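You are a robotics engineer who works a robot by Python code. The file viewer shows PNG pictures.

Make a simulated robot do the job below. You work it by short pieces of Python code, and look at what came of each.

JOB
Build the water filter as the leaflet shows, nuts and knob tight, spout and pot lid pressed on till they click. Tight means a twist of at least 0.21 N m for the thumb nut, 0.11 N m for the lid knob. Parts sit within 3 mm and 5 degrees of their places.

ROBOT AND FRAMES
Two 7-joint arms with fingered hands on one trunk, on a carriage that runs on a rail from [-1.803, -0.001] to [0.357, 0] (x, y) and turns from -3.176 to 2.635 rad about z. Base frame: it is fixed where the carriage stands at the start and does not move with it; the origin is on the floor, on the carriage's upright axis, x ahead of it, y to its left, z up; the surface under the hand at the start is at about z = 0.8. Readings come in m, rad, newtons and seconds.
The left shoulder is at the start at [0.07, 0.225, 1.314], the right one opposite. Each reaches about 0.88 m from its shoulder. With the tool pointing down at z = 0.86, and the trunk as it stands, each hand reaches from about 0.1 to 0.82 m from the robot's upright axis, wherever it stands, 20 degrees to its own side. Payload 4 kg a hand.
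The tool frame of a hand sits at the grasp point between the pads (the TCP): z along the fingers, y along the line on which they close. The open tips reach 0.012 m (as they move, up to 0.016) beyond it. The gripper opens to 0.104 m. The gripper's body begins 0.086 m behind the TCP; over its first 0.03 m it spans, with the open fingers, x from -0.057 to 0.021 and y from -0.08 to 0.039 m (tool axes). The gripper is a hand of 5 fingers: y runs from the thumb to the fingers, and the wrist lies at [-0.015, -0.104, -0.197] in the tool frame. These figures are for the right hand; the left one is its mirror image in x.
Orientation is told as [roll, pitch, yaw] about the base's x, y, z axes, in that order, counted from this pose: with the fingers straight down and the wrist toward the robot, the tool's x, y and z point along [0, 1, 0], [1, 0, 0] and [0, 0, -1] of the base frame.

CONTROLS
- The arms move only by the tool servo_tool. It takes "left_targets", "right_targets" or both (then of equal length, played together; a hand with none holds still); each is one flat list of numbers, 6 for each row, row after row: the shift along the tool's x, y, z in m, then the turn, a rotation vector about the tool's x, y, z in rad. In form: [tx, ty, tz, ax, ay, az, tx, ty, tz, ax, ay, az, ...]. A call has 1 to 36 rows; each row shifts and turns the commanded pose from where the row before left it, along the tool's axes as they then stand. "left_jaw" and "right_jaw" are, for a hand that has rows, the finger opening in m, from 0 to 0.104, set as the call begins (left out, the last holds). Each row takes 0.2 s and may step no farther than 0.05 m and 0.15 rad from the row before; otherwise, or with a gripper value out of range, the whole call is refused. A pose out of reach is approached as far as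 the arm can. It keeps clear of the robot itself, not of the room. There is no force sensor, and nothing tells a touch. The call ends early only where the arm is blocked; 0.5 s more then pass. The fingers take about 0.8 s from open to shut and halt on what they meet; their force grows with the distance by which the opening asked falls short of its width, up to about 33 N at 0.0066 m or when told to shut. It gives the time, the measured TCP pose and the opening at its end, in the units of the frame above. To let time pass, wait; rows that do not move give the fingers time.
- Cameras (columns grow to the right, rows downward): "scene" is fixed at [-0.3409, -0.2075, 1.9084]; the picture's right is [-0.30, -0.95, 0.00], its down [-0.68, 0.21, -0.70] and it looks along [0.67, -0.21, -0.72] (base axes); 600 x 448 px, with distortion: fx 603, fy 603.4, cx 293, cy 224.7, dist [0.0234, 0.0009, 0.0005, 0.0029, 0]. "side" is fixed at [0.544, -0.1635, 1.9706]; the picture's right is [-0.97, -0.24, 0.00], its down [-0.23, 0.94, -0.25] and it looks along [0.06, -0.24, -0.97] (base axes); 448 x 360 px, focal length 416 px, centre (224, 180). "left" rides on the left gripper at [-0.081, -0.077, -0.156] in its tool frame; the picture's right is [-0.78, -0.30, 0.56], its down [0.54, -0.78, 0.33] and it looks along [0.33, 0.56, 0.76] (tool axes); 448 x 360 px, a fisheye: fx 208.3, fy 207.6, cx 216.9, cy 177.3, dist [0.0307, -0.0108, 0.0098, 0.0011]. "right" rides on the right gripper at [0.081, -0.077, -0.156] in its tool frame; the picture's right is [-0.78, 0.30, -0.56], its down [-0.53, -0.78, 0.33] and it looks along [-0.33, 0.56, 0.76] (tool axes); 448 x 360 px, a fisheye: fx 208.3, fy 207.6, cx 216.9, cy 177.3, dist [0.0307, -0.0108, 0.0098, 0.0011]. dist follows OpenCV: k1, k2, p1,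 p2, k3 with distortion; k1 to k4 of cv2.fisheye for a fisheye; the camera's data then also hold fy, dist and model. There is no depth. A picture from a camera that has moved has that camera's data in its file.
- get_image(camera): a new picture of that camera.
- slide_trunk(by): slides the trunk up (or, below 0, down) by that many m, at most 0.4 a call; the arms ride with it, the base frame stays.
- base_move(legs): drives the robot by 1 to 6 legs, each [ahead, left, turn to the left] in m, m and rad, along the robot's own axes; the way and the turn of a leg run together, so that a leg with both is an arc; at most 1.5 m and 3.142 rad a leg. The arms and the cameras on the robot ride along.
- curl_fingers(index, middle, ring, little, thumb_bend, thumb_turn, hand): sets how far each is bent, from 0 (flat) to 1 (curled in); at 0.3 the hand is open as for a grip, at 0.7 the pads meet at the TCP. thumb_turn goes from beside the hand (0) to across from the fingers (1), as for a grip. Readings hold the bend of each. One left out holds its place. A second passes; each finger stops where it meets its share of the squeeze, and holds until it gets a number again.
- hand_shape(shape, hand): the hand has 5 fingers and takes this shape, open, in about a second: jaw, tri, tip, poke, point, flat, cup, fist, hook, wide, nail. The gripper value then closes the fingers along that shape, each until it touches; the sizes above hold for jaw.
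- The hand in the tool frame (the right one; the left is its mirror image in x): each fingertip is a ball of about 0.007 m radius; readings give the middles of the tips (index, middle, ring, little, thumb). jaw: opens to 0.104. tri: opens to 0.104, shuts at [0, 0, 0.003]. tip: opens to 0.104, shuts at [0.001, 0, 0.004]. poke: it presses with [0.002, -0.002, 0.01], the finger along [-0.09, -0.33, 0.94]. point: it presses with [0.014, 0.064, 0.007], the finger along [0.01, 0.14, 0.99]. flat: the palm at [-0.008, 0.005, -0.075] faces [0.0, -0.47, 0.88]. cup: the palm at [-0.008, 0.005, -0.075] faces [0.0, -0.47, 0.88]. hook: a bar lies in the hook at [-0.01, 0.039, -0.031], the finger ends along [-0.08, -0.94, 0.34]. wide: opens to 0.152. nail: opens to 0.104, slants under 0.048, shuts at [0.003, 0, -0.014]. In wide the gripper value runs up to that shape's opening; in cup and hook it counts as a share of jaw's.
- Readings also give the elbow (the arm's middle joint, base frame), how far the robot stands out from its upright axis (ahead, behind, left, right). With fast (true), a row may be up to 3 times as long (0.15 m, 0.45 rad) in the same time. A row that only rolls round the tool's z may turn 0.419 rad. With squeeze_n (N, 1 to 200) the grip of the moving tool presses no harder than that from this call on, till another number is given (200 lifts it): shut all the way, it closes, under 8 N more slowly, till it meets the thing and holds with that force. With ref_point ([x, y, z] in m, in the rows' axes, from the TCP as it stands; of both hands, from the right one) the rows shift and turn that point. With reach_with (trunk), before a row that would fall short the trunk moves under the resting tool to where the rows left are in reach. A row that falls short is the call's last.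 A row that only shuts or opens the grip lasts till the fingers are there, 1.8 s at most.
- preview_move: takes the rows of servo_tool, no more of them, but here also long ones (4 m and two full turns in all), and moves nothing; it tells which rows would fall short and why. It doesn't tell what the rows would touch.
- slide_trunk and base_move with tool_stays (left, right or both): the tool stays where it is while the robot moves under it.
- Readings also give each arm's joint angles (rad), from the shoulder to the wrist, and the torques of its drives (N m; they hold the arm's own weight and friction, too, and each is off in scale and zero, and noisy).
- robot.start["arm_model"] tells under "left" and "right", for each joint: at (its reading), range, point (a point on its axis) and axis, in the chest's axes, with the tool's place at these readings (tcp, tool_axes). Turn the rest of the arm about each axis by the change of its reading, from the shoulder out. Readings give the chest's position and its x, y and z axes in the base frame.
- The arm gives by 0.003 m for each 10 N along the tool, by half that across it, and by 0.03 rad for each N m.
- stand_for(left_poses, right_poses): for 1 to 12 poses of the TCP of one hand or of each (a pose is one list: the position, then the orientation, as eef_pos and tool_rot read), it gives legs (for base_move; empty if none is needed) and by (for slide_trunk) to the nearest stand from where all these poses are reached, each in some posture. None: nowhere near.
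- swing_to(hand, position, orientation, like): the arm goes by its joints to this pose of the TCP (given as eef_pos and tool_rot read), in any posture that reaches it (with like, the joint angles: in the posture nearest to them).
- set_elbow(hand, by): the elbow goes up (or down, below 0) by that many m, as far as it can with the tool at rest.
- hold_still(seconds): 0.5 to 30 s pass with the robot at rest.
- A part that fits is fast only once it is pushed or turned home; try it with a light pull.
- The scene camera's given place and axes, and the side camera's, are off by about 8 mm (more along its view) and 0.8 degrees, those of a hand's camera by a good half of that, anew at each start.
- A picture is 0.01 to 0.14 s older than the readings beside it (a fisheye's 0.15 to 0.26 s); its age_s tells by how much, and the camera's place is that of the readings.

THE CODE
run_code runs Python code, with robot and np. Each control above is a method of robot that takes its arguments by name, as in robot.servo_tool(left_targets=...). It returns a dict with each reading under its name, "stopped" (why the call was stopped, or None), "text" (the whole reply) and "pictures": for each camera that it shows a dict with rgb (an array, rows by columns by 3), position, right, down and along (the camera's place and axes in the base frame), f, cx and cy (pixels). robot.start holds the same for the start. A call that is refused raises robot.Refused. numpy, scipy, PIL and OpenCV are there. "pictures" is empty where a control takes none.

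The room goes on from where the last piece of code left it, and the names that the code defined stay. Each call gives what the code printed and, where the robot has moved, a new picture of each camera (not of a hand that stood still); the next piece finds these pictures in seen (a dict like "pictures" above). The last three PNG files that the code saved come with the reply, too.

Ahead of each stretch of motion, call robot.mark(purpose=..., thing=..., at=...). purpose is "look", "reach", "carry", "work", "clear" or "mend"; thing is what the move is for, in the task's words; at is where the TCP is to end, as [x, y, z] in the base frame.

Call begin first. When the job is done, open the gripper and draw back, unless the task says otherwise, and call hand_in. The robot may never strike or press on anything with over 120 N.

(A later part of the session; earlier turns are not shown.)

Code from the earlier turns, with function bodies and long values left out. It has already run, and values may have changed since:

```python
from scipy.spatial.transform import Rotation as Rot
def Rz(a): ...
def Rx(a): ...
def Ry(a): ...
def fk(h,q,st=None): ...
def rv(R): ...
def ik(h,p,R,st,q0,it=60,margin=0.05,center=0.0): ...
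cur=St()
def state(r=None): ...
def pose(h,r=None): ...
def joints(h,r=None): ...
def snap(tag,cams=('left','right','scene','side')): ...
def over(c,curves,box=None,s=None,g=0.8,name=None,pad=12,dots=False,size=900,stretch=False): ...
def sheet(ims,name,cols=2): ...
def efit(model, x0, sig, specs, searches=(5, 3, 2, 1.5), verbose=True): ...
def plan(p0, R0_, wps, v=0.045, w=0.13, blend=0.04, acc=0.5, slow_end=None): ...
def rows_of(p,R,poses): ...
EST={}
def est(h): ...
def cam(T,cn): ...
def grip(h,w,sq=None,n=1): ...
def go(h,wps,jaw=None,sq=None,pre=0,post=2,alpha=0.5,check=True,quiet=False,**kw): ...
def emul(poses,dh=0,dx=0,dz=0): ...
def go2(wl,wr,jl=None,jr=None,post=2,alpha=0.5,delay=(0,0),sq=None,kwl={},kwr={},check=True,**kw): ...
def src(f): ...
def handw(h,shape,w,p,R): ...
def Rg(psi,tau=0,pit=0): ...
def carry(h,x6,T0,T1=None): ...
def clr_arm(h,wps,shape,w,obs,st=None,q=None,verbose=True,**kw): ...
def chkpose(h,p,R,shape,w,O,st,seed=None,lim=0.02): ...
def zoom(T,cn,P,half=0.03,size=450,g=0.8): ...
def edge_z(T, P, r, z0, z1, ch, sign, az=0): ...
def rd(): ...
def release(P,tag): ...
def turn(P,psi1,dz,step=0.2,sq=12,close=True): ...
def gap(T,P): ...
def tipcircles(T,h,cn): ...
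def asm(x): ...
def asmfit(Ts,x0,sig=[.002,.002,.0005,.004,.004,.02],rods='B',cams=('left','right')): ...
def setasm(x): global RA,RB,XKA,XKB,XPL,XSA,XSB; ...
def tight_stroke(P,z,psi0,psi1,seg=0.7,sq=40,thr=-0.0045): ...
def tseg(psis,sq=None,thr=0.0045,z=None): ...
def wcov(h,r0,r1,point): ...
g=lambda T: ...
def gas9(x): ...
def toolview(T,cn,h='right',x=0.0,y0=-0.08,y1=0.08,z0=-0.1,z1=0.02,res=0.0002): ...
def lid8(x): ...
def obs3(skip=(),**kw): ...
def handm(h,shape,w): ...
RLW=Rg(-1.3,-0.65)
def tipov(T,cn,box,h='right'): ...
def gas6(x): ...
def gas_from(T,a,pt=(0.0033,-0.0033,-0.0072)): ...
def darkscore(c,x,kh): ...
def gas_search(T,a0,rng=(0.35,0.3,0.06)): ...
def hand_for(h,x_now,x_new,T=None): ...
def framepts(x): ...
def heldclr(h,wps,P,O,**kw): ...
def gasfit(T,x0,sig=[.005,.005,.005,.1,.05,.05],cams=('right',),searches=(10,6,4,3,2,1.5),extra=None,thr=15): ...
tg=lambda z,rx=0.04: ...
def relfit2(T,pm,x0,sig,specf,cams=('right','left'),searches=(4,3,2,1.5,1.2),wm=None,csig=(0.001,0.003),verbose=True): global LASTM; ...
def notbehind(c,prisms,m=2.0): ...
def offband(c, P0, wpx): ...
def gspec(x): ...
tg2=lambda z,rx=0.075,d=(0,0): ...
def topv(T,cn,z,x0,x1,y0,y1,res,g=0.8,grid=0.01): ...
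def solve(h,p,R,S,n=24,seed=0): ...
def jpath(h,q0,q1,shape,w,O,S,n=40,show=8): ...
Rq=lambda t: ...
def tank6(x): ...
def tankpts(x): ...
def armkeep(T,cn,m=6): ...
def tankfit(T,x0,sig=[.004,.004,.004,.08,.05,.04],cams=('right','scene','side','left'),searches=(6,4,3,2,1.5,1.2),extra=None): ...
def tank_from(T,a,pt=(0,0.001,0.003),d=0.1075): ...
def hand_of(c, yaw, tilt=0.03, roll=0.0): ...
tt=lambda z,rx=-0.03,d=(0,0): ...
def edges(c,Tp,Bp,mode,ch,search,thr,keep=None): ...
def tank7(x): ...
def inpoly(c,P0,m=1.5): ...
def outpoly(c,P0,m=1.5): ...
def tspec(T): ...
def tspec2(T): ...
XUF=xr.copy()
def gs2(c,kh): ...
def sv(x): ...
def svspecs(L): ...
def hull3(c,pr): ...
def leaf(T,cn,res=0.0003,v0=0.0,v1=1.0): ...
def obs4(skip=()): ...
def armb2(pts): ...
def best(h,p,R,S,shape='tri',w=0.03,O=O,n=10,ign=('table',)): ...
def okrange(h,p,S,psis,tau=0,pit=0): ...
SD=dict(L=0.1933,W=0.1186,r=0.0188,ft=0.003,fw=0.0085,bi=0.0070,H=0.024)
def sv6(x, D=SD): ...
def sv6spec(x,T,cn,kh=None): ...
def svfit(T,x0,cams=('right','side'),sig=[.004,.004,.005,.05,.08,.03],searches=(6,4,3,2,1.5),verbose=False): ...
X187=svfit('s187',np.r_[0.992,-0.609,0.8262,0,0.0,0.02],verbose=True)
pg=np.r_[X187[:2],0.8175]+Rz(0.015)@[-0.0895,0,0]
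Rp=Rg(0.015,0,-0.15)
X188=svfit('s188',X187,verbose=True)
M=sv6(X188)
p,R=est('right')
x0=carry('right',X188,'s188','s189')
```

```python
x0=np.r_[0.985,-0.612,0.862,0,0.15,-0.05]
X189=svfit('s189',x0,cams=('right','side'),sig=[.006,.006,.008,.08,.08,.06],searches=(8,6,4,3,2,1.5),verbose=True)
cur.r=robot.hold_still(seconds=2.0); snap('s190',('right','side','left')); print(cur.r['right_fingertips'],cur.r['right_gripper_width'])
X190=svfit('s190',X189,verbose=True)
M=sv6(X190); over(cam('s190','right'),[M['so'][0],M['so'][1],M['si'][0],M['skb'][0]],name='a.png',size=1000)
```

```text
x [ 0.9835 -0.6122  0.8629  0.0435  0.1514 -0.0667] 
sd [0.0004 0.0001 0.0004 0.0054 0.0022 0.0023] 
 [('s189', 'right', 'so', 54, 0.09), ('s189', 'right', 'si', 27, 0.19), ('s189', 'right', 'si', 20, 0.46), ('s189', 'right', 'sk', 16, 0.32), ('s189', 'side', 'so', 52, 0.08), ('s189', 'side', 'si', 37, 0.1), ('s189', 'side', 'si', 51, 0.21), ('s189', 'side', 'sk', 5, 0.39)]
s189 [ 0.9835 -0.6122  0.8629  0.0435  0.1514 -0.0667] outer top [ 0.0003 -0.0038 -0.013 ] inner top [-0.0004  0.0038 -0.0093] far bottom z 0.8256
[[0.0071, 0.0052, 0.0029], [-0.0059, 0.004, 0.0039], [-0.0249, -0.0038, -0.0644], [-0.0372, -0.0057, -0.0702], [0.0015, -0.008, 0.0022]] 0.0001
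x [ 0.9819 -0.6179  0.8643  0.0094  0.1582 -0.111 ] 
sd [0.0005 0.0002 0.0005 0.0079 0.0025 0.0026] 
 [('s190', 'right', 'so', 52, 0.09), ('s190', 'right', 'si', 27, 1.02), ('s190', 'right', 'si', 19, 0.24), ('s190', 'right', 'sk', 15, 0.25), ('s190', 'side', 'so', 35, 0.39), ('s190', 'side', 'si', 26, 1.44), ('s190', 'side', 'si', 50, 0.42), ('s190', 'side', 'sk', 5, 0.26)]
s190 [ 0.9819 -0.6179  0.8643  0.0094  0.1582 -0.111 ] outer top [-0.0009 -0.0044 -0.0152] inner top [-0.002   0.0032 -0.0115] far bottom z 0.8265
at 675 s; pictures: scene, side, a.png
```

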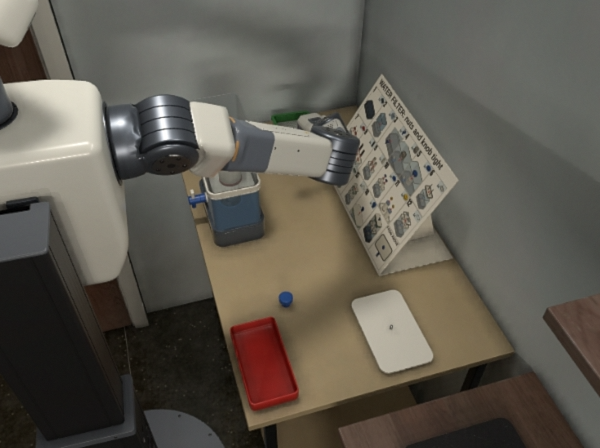

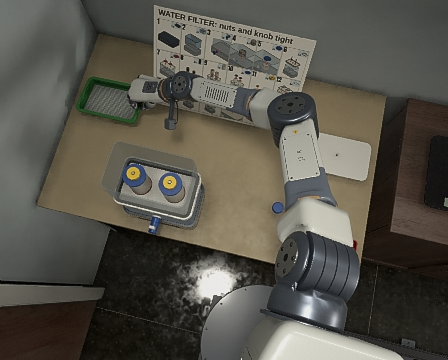

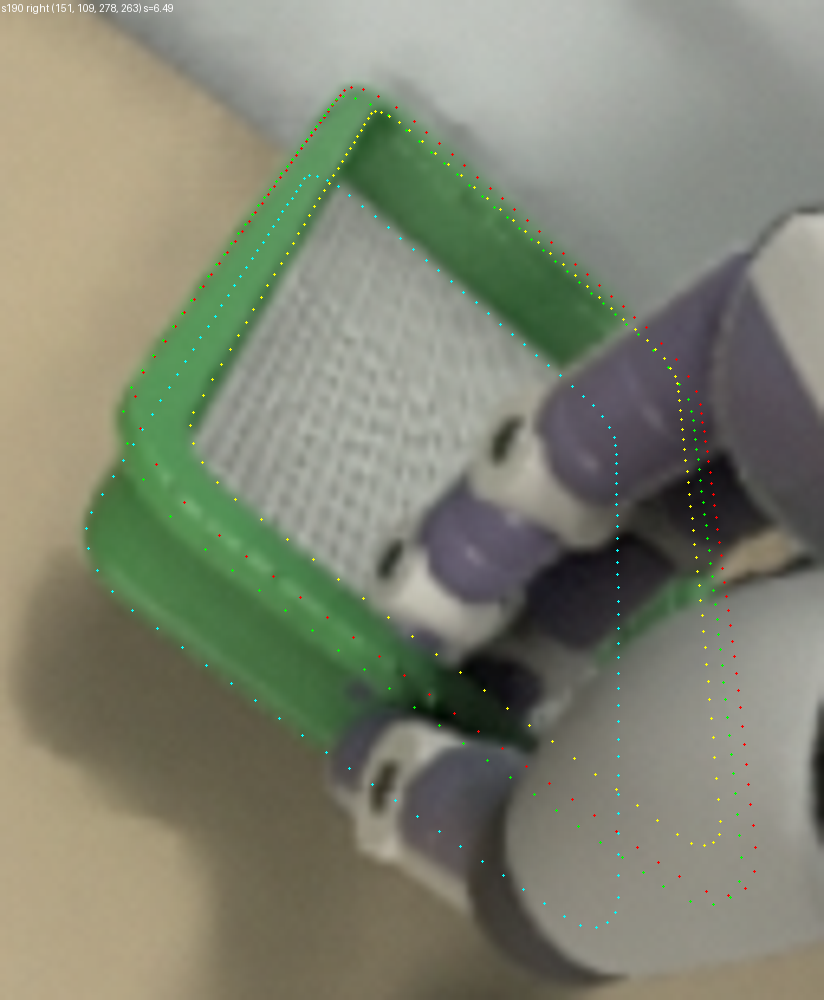

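```python
cur.r=robot.hold_still(seconds=3.0); snap('s191',('right','side','left')); print(cur.r['right_fingertips'],cur.r['right_gripper_width'],cur.r['right_bend'])
X191=svfit('s191',X190,verbose=False)
X191=svfit('s191',X191,verbose=True)
sheet([over(cam(T,'right'),[np.array([X190[:3]])],box=(150,105,280,265),size=800) for T in ('s190','s191')],'a.png')
```

```text
[[0.0083, 0.0037, 0.0031], [-0.0062, 0.0035, 0.004], [-0.0249, -0.0038, -0.0644], [-0.0372, -0.0057, -0.0702], [-0.0003, -0.0081, 0.002]] 0.0003 [0.71, 0.71, 1.0, 1.0, 0.68, 1.0]
s191 [ 0.9842 -0.6056  0.8611 -0.0026  0.1678  0.0074] outer top [ 0.0001 -0.0033 -0.0125] inner top [ 0.      0.0043 -0.0087] far bottom z 0.8225
x [ 0.9842 -0.6056  0.8612 -0.0031  0.1678  0.0075] 
sd [0.0004 0.0001 0.0004 0.0052 0.002  0.0023] 
 [('s191', 'right', 'so', 57, 0.09), ('s191', 'right', 'si', 27, 0.33), ('s191', 'right', 'si', 23, 0.46), ('s191', 'right', 'sk', 16, 0.29), ('s191', 'side', 'so', 54, 0.05), ('s191', 'side', 'si', 37, 0.1), ('s191', 'side', 'si', 52, 0.24), ('s191', 'side', 'sk', 5, 0.42)]
s191 [ 0.9842 -0.6056  0.8612 -0.0031  0.1678  0.0075] outer top [ 0.0001 -0.0033 -0.0125] inner top [ 0.      0.0043 -0.0087] far bottom z 0.8225
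at 678 s; pictures: scene, side, a.png
```

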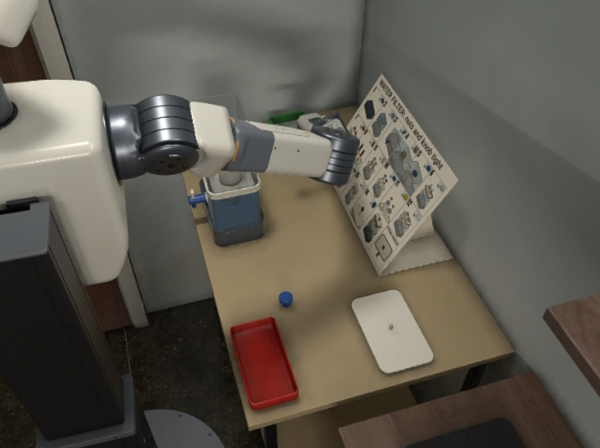

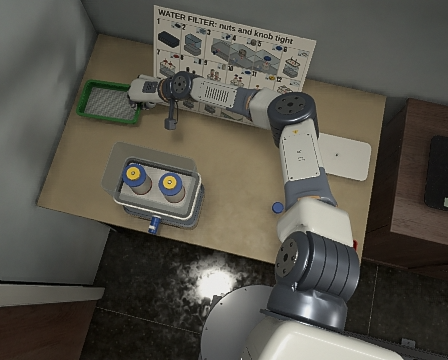

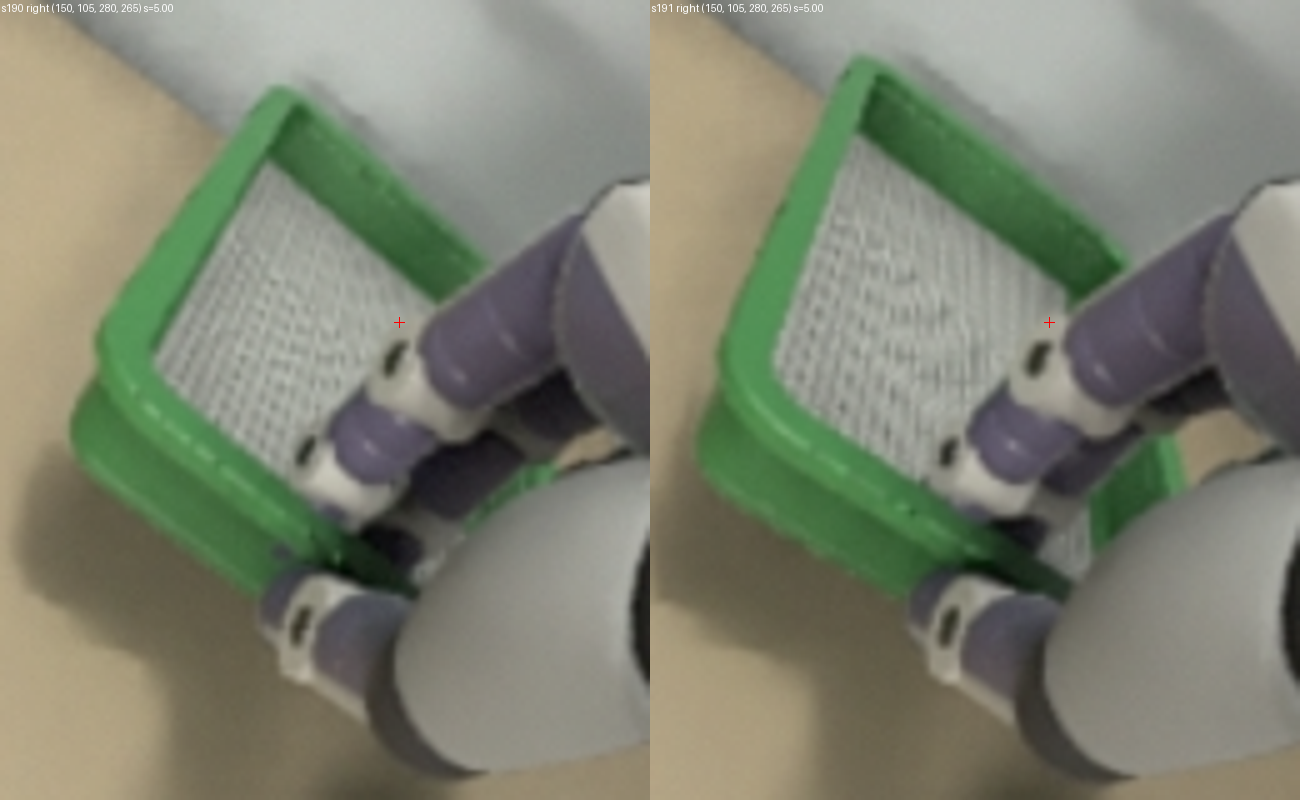

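```python
XX=[]
for k in range(4):
    cur.r=robot.hold_still(seconds=0.6); snap('t%d'%k,('right','side')); print(cur.r['time_s'],[cur.r['right_fingertips'][i] for i in (0,1,4)],cur.r['right_gripper_width'])
x=X191
for k in range(4):
    x=svfit('t%d'%k,x,searches=(8,6,4,3,2,1.5))
```

```text
678.2 [[0.0083, 0.0037, 0.0031], [-0.0084, 0.0044, 0.0041], [-0.0003, -0.0081, 0.002]] 0.0004
678.8 [[0.0083, 0.0037, 0.0031], [-0.0084, 0.0044, 0.0041], [-0.0003, -0.0081, 0.002]] 0.0003
679.4 [[0.0083, 0.0037, 0.0031], [-0.0084, 0.0044, 0.0041], [-0.0003, -0.0081, 0.002]] 0.0003
680.0 [[0.0083, 0.0037, 0.0031], [-0.0084, 0.0044, 0.0041], [-0.0003, -0.0081, 0.002]] 0.0003
t0 [ 0.9839 -0.6084  0.8617 -0.      0.1615 -0.016 ] outer top [-0.0005 -0.0036 -0.0126] inner top [-0.0008  0.004  -0.0088] far bottom z 0.8236
t1 [ 0.9839 -0.6088  0.8616 -0.0012  0.1605 -0.0209] outer top [-0.0004 -0.0037 -0.0125] inner top [-0.0007  0.0039 -0.0087] far bottom z 0.8236
t2 [ 0.9839 -0.6088  0.8617 -0.0027  0.1606 -0.0207] outer top [-0.0005 -0.0037 -0.0125] inner top [-0.0008  0.004  -0.0088] far bottom z 0.8236
t3 [ 0.9839 -0.6088  0.8616 -0.0016  0.161  -0.0211] outer top [-0.0004 -0.0037 -0.0125] inner top [-0.0007  0.0039 -0.0087] far bottom z 0.8236
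at 680 s; pictures: scene, side
```

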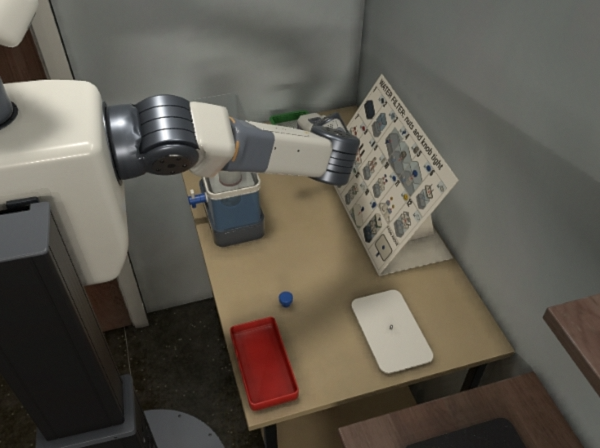

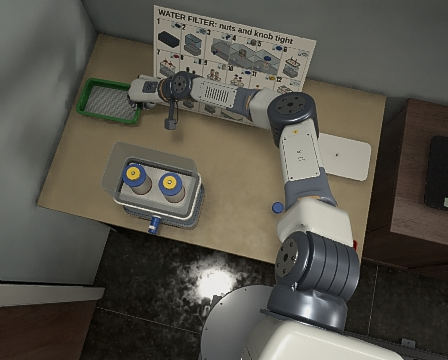

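```python
XH=x.copy()
def svpts(x):
    M=sv6(x); return np.vstack([M['so'][0],M['so'][1],M['sk'][1]])
S0=state(); S2=(0.3543,-0.75,S0[2])
PL2=np.array([0.885,-0.235,1.09]); RL2=RLW
def rot_about(p,R,dh): c=np.array([S0[0],0,0]); return c+Rz(dh)@(p-c),Rz(dh)@R
pl,Rl=rot_about(PL2,RL2,S0[1]+0.75); print(pl,pose('left')[0])
O=obs4(('sieve',))
ql=clr_arm('left',[(pl,Rl)],'tip',0.024,O)
for hd in (-0.3,-0.5,-0.65,-0.75,-0.8):
    p_,R_,pts,_=fk('left',ql,(S0[0],hd,S0[2])); B=np.vstack([handw('left','tip',0.024,p_,R_),armb2(pts)]); print(hd,np.round(p_,3),{k:round(float(f(B).min()),3) for k,f in O.items() if f(B).min()<0.08})
Rc=Rg(0.025,0,-0.33)
WC=[(np.array([0.86,-0.585,0.93]),Rc),(np.array([0.70,-0.55,1.165]),Rc)]
q=clr_arm('right',WC,'tri',0.0,O); heldclr('right',WC,svpts(XH),O)
for hd in np.linspace(-0.05,-0.75,5):
    q,e,er,pts=ik('right',WC[-1][0],Rc,(S0[0],hd,S0[2]),q,center=0.05); print(round(hd,2),np.round(q,2),np.round(pts[3],2))
clr_arm('right',[(np.array([0.655,-0.3635,1.165]),Rc),(np.array([0.664,-0.3635,1.115]),Rg(0.025,0,-0.37))],'tri',0.0,O,st=S2,q=q)
```

```text
[0.9114 0.1627 1.09  ] [0.8916 0.1564 0.9745]
left ikerr 0.000 qend [ 0.72  0.85 -0.63  1.6   1.69 -1.16  0.04] q6 max 1.16 q4 max 1.60 elb [0.61 0.46 1.18] {}
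-0.3 [0.934 0.019 1.09 ] {}
-0.5 [ 0.927 -0.096  1.09 ] {}
-0.65 [ 0.906 -0.181  1.09 ] {}
-0.75 [ 0.885 -0.235  1.09 ] {'utank': 0.064}
-0.8 [ 0.873 -0.261  1.09 ] {'utank': 0.036}
right ikerr 0.000 qend [-0.39  0.71  1.1   2.1   1.32 -1.38 -0.31] q6 max 1.38 q4 max 2.10 elb [ 0.32 -0.46  1.11] {}
held {'table': (0.026, array([ 0.894, -0.604,  0.872]))}
-0.05 [-0.39  0.71  1.09  2.1   1.32 -1.38 -0.31] [ 0.32 -0.46  1.11]
-0.22 [-0.22  0.89  0.71  2.06  1.29 -1.23 -0.21] [ 0.28 -0.49  1.14]
-0.4 [ 0.11  1.07  0.18  1.99  1.3  -1.04 -0.12] [ 0.25 -0.53  1.19]
-0.57 [ 0.58  0.95 -0.32  1.88  1.25 -1.06 -0.12] [ 0.25 -0.53  1.18]
-0.75 [ 0.82  0.71 -0.55  1.74  1.21 -1.1  -0.17] [ 0.26 -0.51  1.18]
right ikerr 0.000 qend [ 0.73  0.83 -0.93  2.29  0.68 -0.96  0.52] q6 max 1.08 q4 max 2.32 elb [ 0.21 -0.5   1.17] {'utank': (-0.002, 60, array([ 0.664, -0.364,  1.115]))}
at 680 s; pictures: none, as the robot has not moved
```

```python
PL2=np.array([0.895,-0.228,1.09]); pl,Rl=rot_about(PL2,RL2,S0[1]+0.75)
go2([(pl,Rl)],WC,post=2,alpha=0,kwr=dict(v=0.035,acc=0.34),kwl=dict(v=0.02))
snap('s192'); print([cur.r['right_fingertips'][i] for i in (0,1,4)],cur.r['right_gripper_width'])
X192=svfit('s192',carry('right',XH,'t3','s192'),searches=(8,6,4,3,2,1.5),verbose=True)
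```

```text
Traceback (most recent call last):
  File "code353", line 2, in <module>
    go2([(pl,Rl)],WC,post=2,alpha=0,kwr=dict(v=0.035,acc=0.34),kwl=dict(v=0.02))
    ~~~^^^^^^^^^^^^^^^^^^^^^^^^^^^^^^^^^^^^^^^^^^^^^^^^^^^^^^^^^^^^^^^^^^^^^^^^^
  File "code50", line 27, in go2
    for h in out: after(h,out[h][-1],alpha if np.isscalar(alpha) else alpha[h=='right'],n)
                  ~~~~~^^^^^^^^^^^^^^^^^^^^^^^^^^^^^^^^^^^^^^^^^^^^^^^^^^^^^^^^^^^^^^^^^^^
  File "code27", line 35, in after
    r=cur.r; c=r['pictures'].get(h); pm,Rm=fused(h,dict(c,r=r) if c else None)
                                           ~~~~~^^^^^^^^^^^^^^^^^^^^^^^^^^^^^^
  File "code12", line 19, in fused
    p,R=pose(h,c['r']); mp,mR=MOUNT[h]; R2=Rc(c)@mR.T; Rm=Rot.from_matrix([R,R2]).mean().as_matrix()
                                           ~~^^^
TypeError: 'numpy.ndarray' object is not callable
at 684 s; pictures: scene, right, left, side
```

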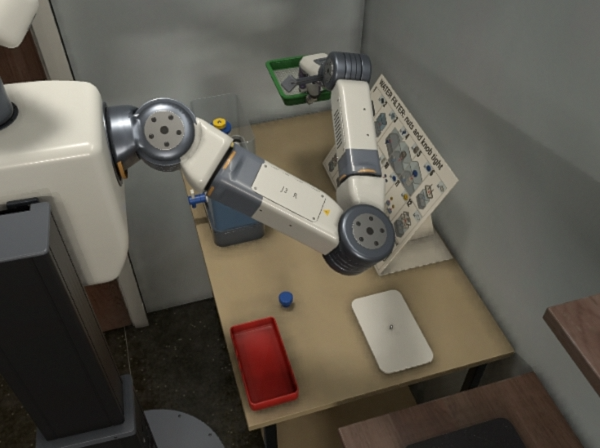

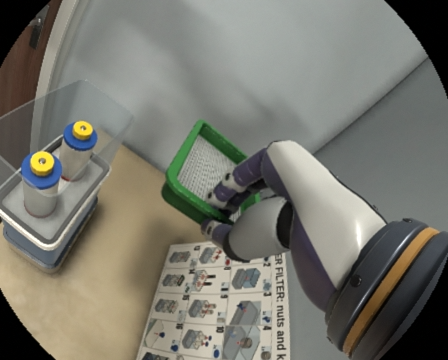

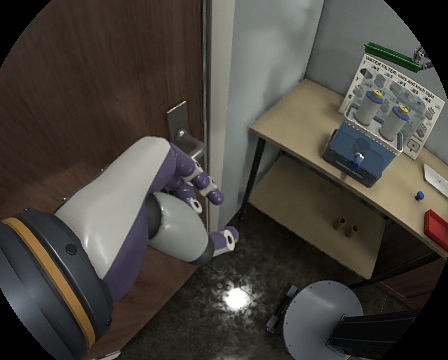

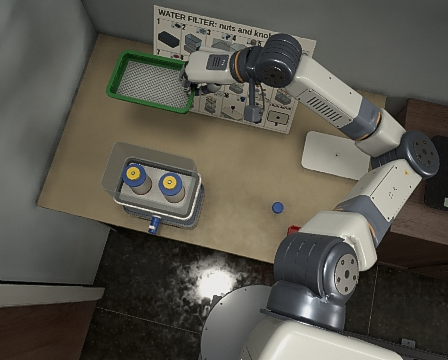

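```python
import linecache
RC_=Rc
def Rc(c):
    U,_,V=np.linalg.svd(np.array([c['right'],c['down'],c['along']]).T); return U@V
EST.clear()
snap('s192'); print([cur.r['right_fingertips'][i] for i in (0,1,4)],cur.r['right_gripper_width'],joints('right'),cur.r['right_elbow'],pose('right')[0],pose('left')[0],cur.r['stopped'],state())
X192=svfit('s192',carry('right',XH,'t3','s192'),searches=(8,6,4,3,2,1.5),verbose=True)
print(rv(Rot.from_rotvec(X192[3:]).as_matrix()@Rot.from_rotvec(carry('right',XH,'t3','s192')[3:]).as_matrix().T))
q=joints('right')
for hd in np.linspace(-0.05,-0.75,5):
    q,e,er,pts=ik('right',pose('right')[0],pose('right')[1],(S0[0],hd,S0[2]),q,center=0.0); print(round(hd,2),np.round(q,2),np.round(pts[3],2))
```

```text
[[0.0083, 0.0037, 0.0031], [-0.008, 0.0034, 0.0033], [-0.0003, -0.0081, 0.002]] 0.0003 [-0.817  0.85   1.185  2.103  1.478 -1.035 -0.251] [0.2554, -0.4868, 1.1932] [ 0.6996 -0.5498  1.1637] [0.9139 0.1752 1.0903] None (0.3543, -0.049, 1.3421)
x [ 0.7883 -0.5554  1.1608  0.0326  0.1164 -0.0505] 
sd [0.0003 0.0001 0.0003 0.0047 0.0021 0.0027] 
 [('s192', 'right', 'so', 54, 0.1), ('s192', 'right', 'si', 27, 0.73), ('s192', 'right', 'si', 20, 0.43), ('s192', 'right', 'sk', 16, 1.21), ('s192', 'side', 'so', 56, 0.23), ('s192', 'side', 'si', 38, 1.02), ('s192', 'side', 'si', 53, 0.18), ('s192', 'side', 'sk', 6, 0.25)]
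s192 [ 0.7883 -0.5554  1.1608  0.0326  0.1164 -0.0505] outer top [-0.0006 -0.0037 -0.0099] inner top [-0.0012  0.0039 -0.0063] far bottom z 1.1265
[ 0.0335 -0.0149 -0.0418]
-0.05 [-0.82  0.85  1.18  2.1   1.47 -1.03 -0.25] [ 0.25 -0.49  1.19]
-0.22 [-0.71  1.14  0.89  2.06  1.45 -0.86 -0.13] [ 0.23 -0.53  1.24]
-0.4 [-0.63  1.58  0.54  1.99  1.54 -0.52 -0.  ] [ 0.22 -0.56  1.34]
-0.57 [-0.88  2.03  0.61  1.88  1.82 -0.21 -0.06] [ 0.24 -0.55  1.43]
-0.75 [-1.1   2.29  0.83  1.74  2.06 -0.2  -0.26] [ 0.24 -0.54  1.44]
at 684 s; pictures: none, as the robot has not moved
```

```python
pc,Rcc=pose('right'); q0=joints('right')
def simturn(q,p,R,S1,S2,n=28,center=0.0,show=4):
    for i,t in enumerate(np.linspace(0,1,n+1)):
        S=tuple(np.array(S1)+(np.array(S2)-S1)*t); q,e,er,pts=ik('right',p,R,S,q,center=center,it=18)
        if i%(n//show)==0: print('   ',np.round(S,2),np.round(q,2),np.round(pts[3],2),'%.4f'%e)
    return q
def simmove(q,wps,S,n=20,center=0.0):
    p,R=fk('right',q,S)[:2]
    for p_,R_ in plan(p,R,wps,v=0.01): q,e,er,pts=ik('right',p_,R_,S,q,center=center,it=18)
    print('  -> ',np.round(q,2),np.round(pts[3],2),'%.4f'%e); return q
S1=state(); WP=[(np.array([0.655,-0.3635,1.165]),RC_),(np.array([0.664,-0.3635,1.115]),Rg(0.025,0,-0.37))]
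q=simturn(q0,pc,Rcc,S1,S2); simmove(q,WP,S2)
ql_,e,er,pts=ik('right',pc,Rcc,S1,np.array([-0.39,0.71,1.1,2.1,1.32,-1.38,-0.31])); print(np.round(pts[3],2))
q=simturn(ql_,pc,Rcc,S1,S2); simmove(q,WP,S2)
rows=rows_of(*est('right'),emul([(pc,Rcc)],dh=-0.7*0.0)+[emul([(pc,Rcc)],dh=-0.7*t)[0] for t in np.linspace(0.07,1,14)]+emul(plan(pc,Rcc,WP),dh=-0.7))
print(robot.preview_move(right_targets=rows)['text'][:700])
```

```text
[ 0.35 -0.05  1.34] [-0.82  0.85  1.19  2.1   1.48 -1.04 -0.25] [ 0.25 -0.49  1.19] 0.0000
    [ 0.35 -0.22  1.34] [-0.72  1.14  0.9   2.07  1.45 -0.86 -0.13] [ 0.23 -0.53  1.24] 0.0000
    [ 0.35 -0.4   1.34] [-0.69  1.57  0.61  1.99  1.54 -0.52 -0.  ] [ 0.22 -0.56  1.34] 0.0000
    [ 0.35 -0.57  1.34] [-0.91  2.    0.66  1.88  1.77 -0.24 -0.03] [ 0.24 -0.55  1.42] 0.0000
    [ 0.35 -0.75  1.34] [-1.1   2.29  0.83  1.74  2.06 -0.2  -0.26] [ 0.24 -0.54  1.44] 0.0000
  ->  [-1.    2.52  0.54  2.29  2.81  0.56 -0.88] [ 0.3  -0.52  1.48] 0.0040
[ 0.32 -0.46  1.11]
    [ 0.35 -0.05  1.34] [-0.39  0.71  1.1   2.1   1.32 -1.38 -0.31] [ 0.32 -0.46  1.11] 0.0000
    [ 0.35 -0.22  1.34] [-0.22  0.88  0.72  2.07  1.28 -1.24 -0.22] [ 0.28 -0.49  1.14] 0.0000
    [ 0.35 -0.4   1.34] [ 0.13  1.    0.21  1.99  1.27 -1.11 -0.14] [ 0.26 -0.52  1.17] 0.0000
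    [ 0.35 -0.57  1.34] [ 0.53  0.85 -0.2   1.88  1.19 -1.16 -0.16] [ 0.27 -0.51  1.16] 0.0000
    [ 0.35 -0.75  1.34] [ 0.76  0.62 -0.41  1.74  1.13 -1.2  -0.22] [ 0.27 -0.49  1.15] 0.0000
  ->  [ 0.43  0.58 -0.55  2.29  0.69 -1.19  0.2 ] [ 0.23 -0.44  1.09] 0.0000
every row is in reach
right fingertips at the last pose, as now bent (base frame): [[0.824, -0.069, 1.114], [0.834, -0.082, 1.112], [0.822, -0.115, 1.174], [0.827, -0.127, 1.178], [0.821, -0.083, 1.11]]
at 684 s; pictures: scene, side
```

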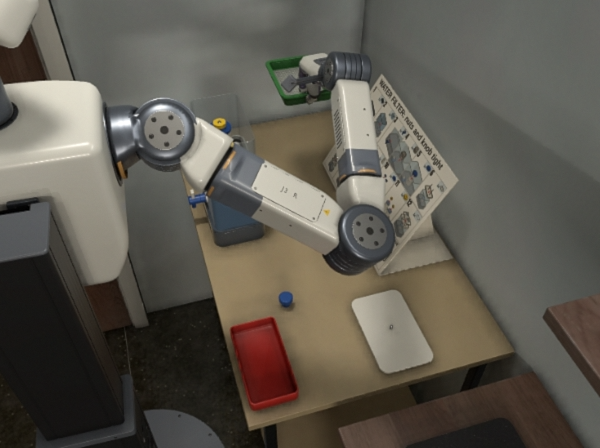

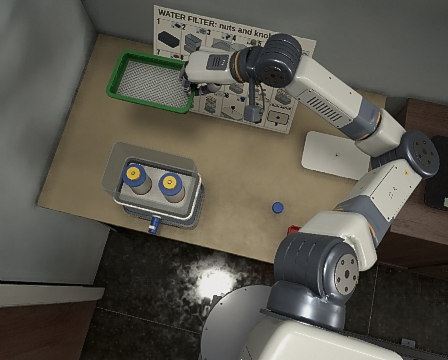

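```python
robot.mark(purpose='carry',thing='sieve',at=[float(XUF[0]-0.09),float(XUF[1]),1.12])
cur.r=robot.set_elbow(hand='right',by=-0.09); print(cur.r['stopped'],joints('right'),cur.r['right_elbow'],pose('right')[0])
if cur.r['right_elbow'][2]<1.14 and not cur.r['stopped']:
    cur.r=robot.base_move(legs=[[0,0,-0.70]],tool_stays='right'); EST.clear()
    print(cur.r['stopped'],state(),pose('right')[0],joints('right'),cur.r['right_elbow'],pose('left')[0])
    snap('s193'); print([cur.r['right_fingertips'][i] for i in (0,1,4)],cur.r['right_gripper_width'])
    X193=svfit('s193',carry('right',X192,'s192','s193'),cams=('right','side','left'),searches=(8,6,4,3,2,1.5),verbose=True)
```

```text
None [-0.374  0.7    1.096  2.103  1.312 -1.395 -0.321] [0.3214, -0.4571, 1.1072] [ 0.7012 -0.5497  1.1646]
None (0.3573, -0.751, 1.3445) [ 0.6983 -0.5488  1.1632] [ 0.742  0.607 -0.396  1.747  1.121 -1.21  -0.223] [0.2748, -0.49, 1.1458] [ 0.8956 -0.2258  1.091 ]
[[0.0083, 0.0037, 0.0031], [-0.0074, 0.0039, 0.0041], [0.0006, -0.0094, 0.0023]] 0.0
x [ 0.7881 -0.5497  1.1611  0.0041  0.1216 -0.0142] 
sd [0.0002 0.0001 0.0002 0.0029 0.0017 0.0023] 
 [('s193', 'right', 'so', 57, 0.27), ('s193', 'right', 'si', 28, 0.3), ('s193', 'right', 'si', 23, 0.17), ('s193', 'right', 'sk', 16, 0.1), ('s193', 'side', 'so', 56, 0.21), ('s193', 'side', 'si', 38, 0.12), ('s193', 'side', 'si', 52, 0.16), ('s193', 'side', 'sk', 3, 0.35), ('s193', 'left', 'so', 62, 0.37), ('s193', 'left', 'si', 27, 0.56), ('s193', 'left', 'si', 37, 0.3), ('s193', 'left', 'sk', 52, 0.96)]
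s193 [ 0.7881 -0.5497  1.1611  0.0041  0.1216 -0.0142] outer top [ 0.0002 -0.0027 -0.0113] inner top [-0.0001  0.0049 -0.0075] far bottom z 1.1264
at 692 s; pictures: scene, left, side
```

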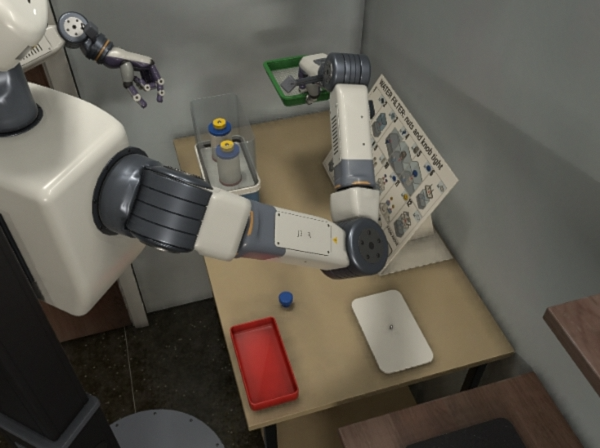

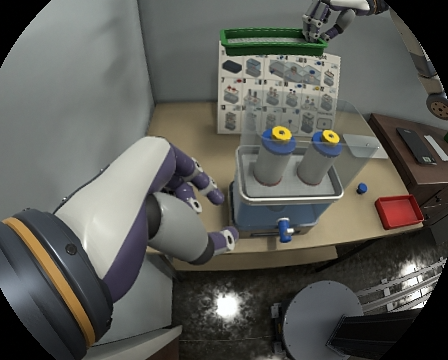

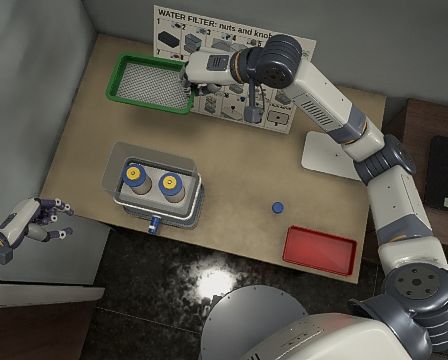

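```python
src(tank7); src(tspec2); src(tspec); print(XUF)
T='s193'
sp=[]
for cn in ('right','side','left'): sp+=sv6spec(X193,T,cn)
x=efit(sv6,np.r_[X193,0.007,0.024],[.002,.002,.002,.02,.02,.02,.002,.002],sp,searches=(3,2,1.5))
M=sv6(x); over(cam(T,'left'),[M['so'][0],M['so'][1],M['si'][0],M['skb'][1]],name='a.png',size=1500)
Mt=tank7(XUF); print(Mt.keys())
sheet([over(cam(T,cn),[Mt[list(Mt)[0]][0]],size=900,stretch=True) for cn in ('left','right')],'b.png')
```

```text
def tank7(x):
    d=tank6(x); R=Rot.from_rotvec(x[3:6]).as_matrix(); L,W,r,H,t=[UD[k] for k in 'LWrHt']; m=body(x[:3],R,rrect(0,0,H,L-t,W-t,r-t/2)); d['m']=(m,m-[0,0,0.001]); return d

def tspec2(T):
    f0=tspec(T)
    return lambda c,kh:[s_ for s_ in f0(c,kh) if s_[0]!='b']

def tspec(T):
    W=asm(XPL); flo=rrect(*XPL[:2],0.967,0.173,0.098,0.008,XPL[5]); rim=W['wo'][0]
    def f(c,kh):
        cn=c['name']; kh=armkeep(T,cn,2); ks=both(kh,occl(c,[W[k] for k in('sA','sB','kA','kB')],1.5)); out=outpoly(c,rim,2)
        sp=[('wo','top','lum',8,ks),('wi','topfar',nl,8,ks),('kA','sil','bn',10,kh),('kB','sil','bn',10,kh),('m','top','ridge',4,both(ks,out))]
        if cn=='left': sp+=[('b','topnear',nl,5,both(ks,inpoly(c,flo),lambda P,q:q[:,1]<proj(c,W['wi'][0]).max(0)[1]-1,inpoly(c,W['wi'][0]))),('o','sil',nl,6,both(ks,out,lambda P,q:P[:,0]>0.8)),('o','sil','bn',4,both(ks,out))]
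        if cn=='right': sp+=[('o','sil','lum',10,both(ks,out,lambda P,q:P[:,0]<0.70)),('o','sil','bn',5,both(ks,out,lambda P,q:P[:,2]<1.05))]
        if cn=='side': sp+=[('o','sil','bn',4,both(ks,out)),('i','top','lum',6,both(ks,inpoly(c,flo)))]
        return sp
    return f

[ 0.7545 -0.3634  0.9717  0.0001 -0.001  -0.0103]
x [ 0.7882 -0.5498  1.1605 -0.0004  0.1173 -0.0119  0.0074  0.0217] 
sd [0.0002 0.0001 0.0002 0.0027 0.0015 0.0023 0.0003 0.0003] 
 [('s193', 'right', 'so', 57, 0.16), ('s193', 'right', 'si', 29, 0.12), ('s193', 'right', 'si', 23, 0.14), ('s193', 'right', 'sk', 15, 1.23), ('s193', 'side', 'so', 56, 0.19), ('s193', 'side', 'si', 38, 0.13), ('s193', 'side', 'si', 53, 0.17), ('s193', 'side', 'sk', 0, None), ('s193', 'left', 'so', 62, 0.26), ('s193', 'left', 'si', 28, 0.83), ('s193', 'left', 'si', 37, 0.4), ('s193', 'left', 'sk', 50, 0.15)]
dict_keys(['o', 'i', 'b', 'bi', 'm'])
at 692 s; pictures: a.png, b.png
```

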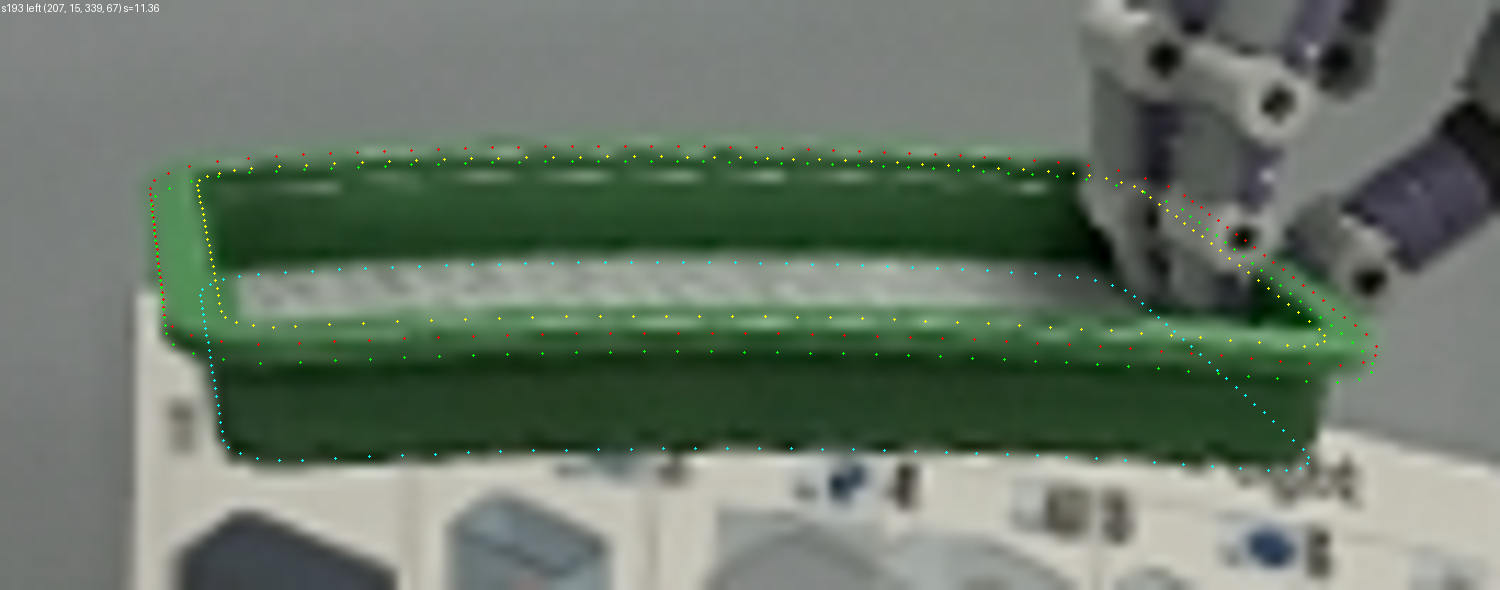

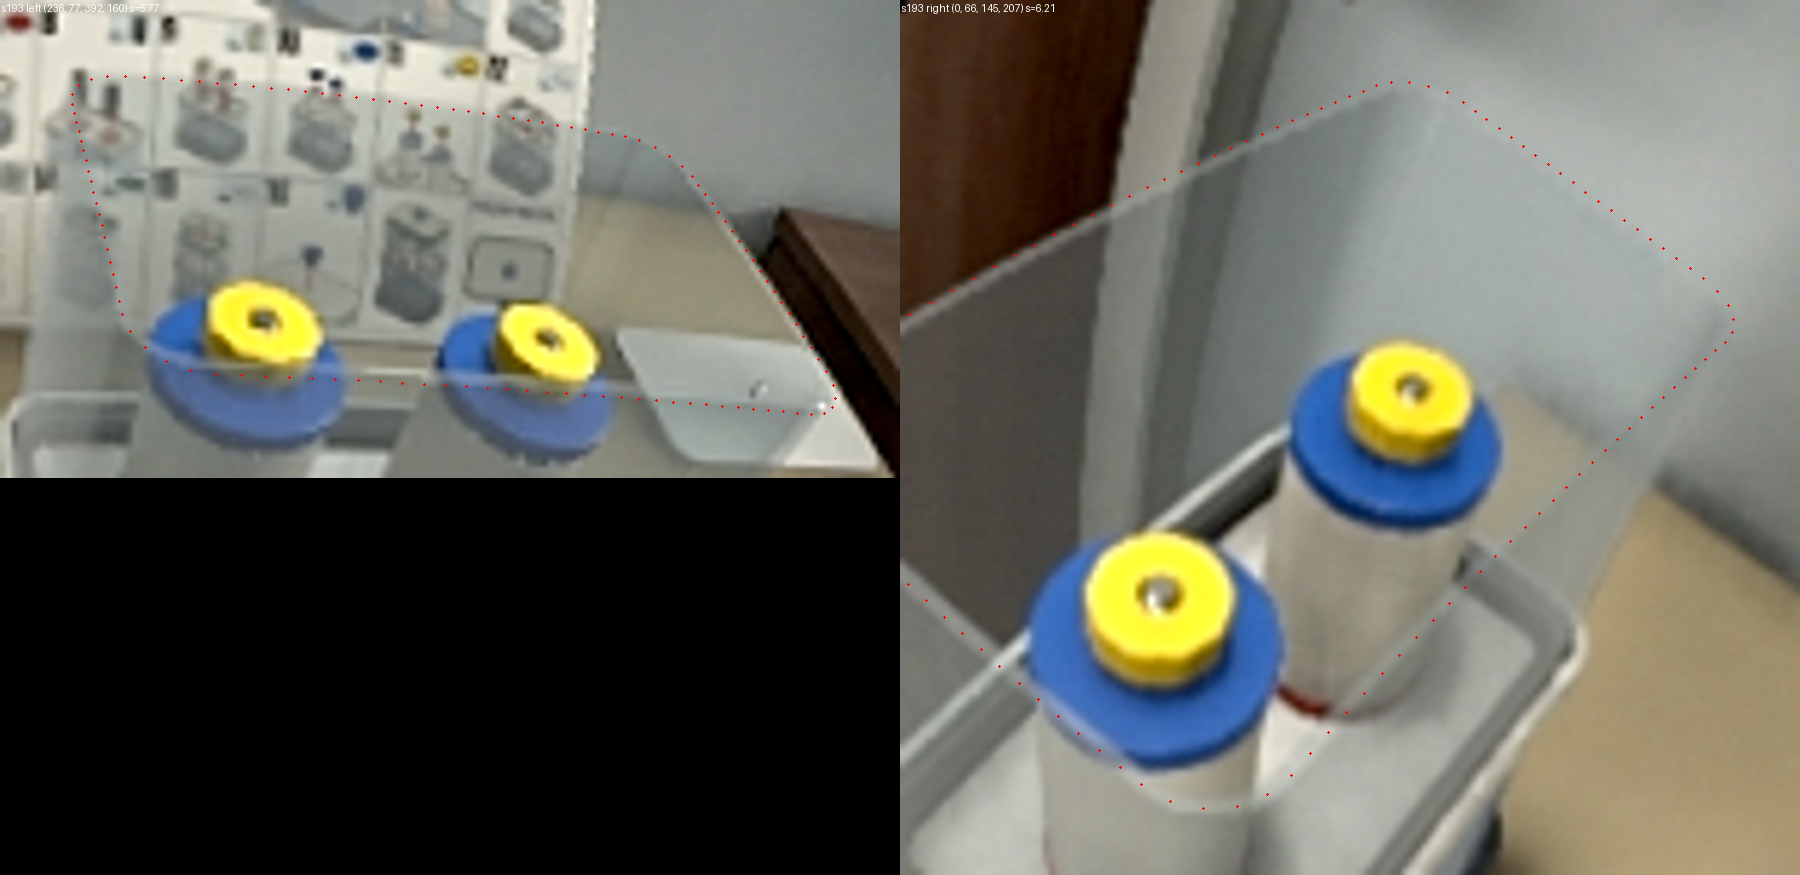

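```python
SD['bi']=0.0073; SD['H']=0.0225
X193=x[:6].copy()
def svpose(xc,yc,zc,tilt,yaw=-0.010,roll=0): return np.r_[xc,yc,zc,rv(Rz(yaw)@Ry(tilt)@Rx(roll))]
XT=svpose(0.756,-0.3635,1.148,0.12)
ph,Rh=hand_for('right',X193,XT,'s193')
W=[(ph+[0,-0.03,0.012],Rh),(ph,Rh)]
O=obs4(('sieve',)); clr_arm('right',W,'tri',0.0,O); heldclr('right',W,svpts(X193),O)
go('right',W,post=3,alpha=0.5,v=0.03,acc=0.34,slow_end=0.25)
snap('s194'); print([cur.r['right_fingertips'][i] for i in (0,1,4)],cur.r['right_gripper_width'])
X194=svfit('s194',carry('right',X193,'s193','s194'),cams=('right','side','left'),searches=(8,6,4,3,2,1.5),verbose=True)
sheet([zoom('s194',cn,[0.7545,-0.3635,1.12],0.13,640) for cn in ('left','right','side','scene')],'a.png')
```

```text
right ikerr 0.000 qend [ 0.8   0.78 -0.86  2.31  0.79 -1.12  0.5 ] q6 max 1.17 q4 max 2.31 elb [ 0.24 -0.51  1.18] {'utank': (0.033, 60, array([ 0.666, -0.362,  1.151]))}
held {'utank': (0.011, array([ 0.666, -0.362,  1.151]))}
right 12 rows; at [ 0.6678 -0.3631  1.1523] err mm [ 1.6 -0.8  1.5] rot [-1. -3. -2.] w 0.0003 q [0.564, 0.541, -0.546, 2.306, 0.749, -1.346, 0.26] elb [0.2673, -0.4495, 1.102] tq [11.62, 1.35, 6.05, 3.68, -0.18, 1.24, 0.17]
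[[0.0083, 0.0037, 0.0031], [-0.0079, 0.0041, 0.005], [-0.0003, -0.0091, 0.0017]] 0.0003
x [ 0.7569 -0.3652  1.1503 -0.0042  0.1171 -0.0155] 
sd [0.0001 0.0001 0.0001 0.0018 0.0013 0.0021] 
 [('s194', 'right', 'so', 56, 0.26), ('s194', 'right', 'si', 28, 0.47), ('s194', 'right', 'si', 23, 0.42), ('s194', 'right', 'sk', 14, 0.18), ('s194', 'side', 'so', 89, 0.54), ('s194', 'side', 'si', 8, 0.11), ('s194', 'side', 'si', 55, 0.45), ('s194', 'side', 'sk', 0, None), ('s194', 'left', 'so', 70, 0.21), ('s194', 'left', 'si', 41, 0.16), ('s194', 'left', 'si', 46, 0.13), ('s194', 'left', 'sk', 43, 0.24)]
s194 [ 0.7569 -0.3652  1.1503 -0.0042  0.1171 -0.0155] outer top [-0.0005 -0.0035 -0.0111] inner top [-0.0008  0.0042 -0.0074] far bottom z 1.1160
at 695 s; pictures: scene, right, side, a.png
```

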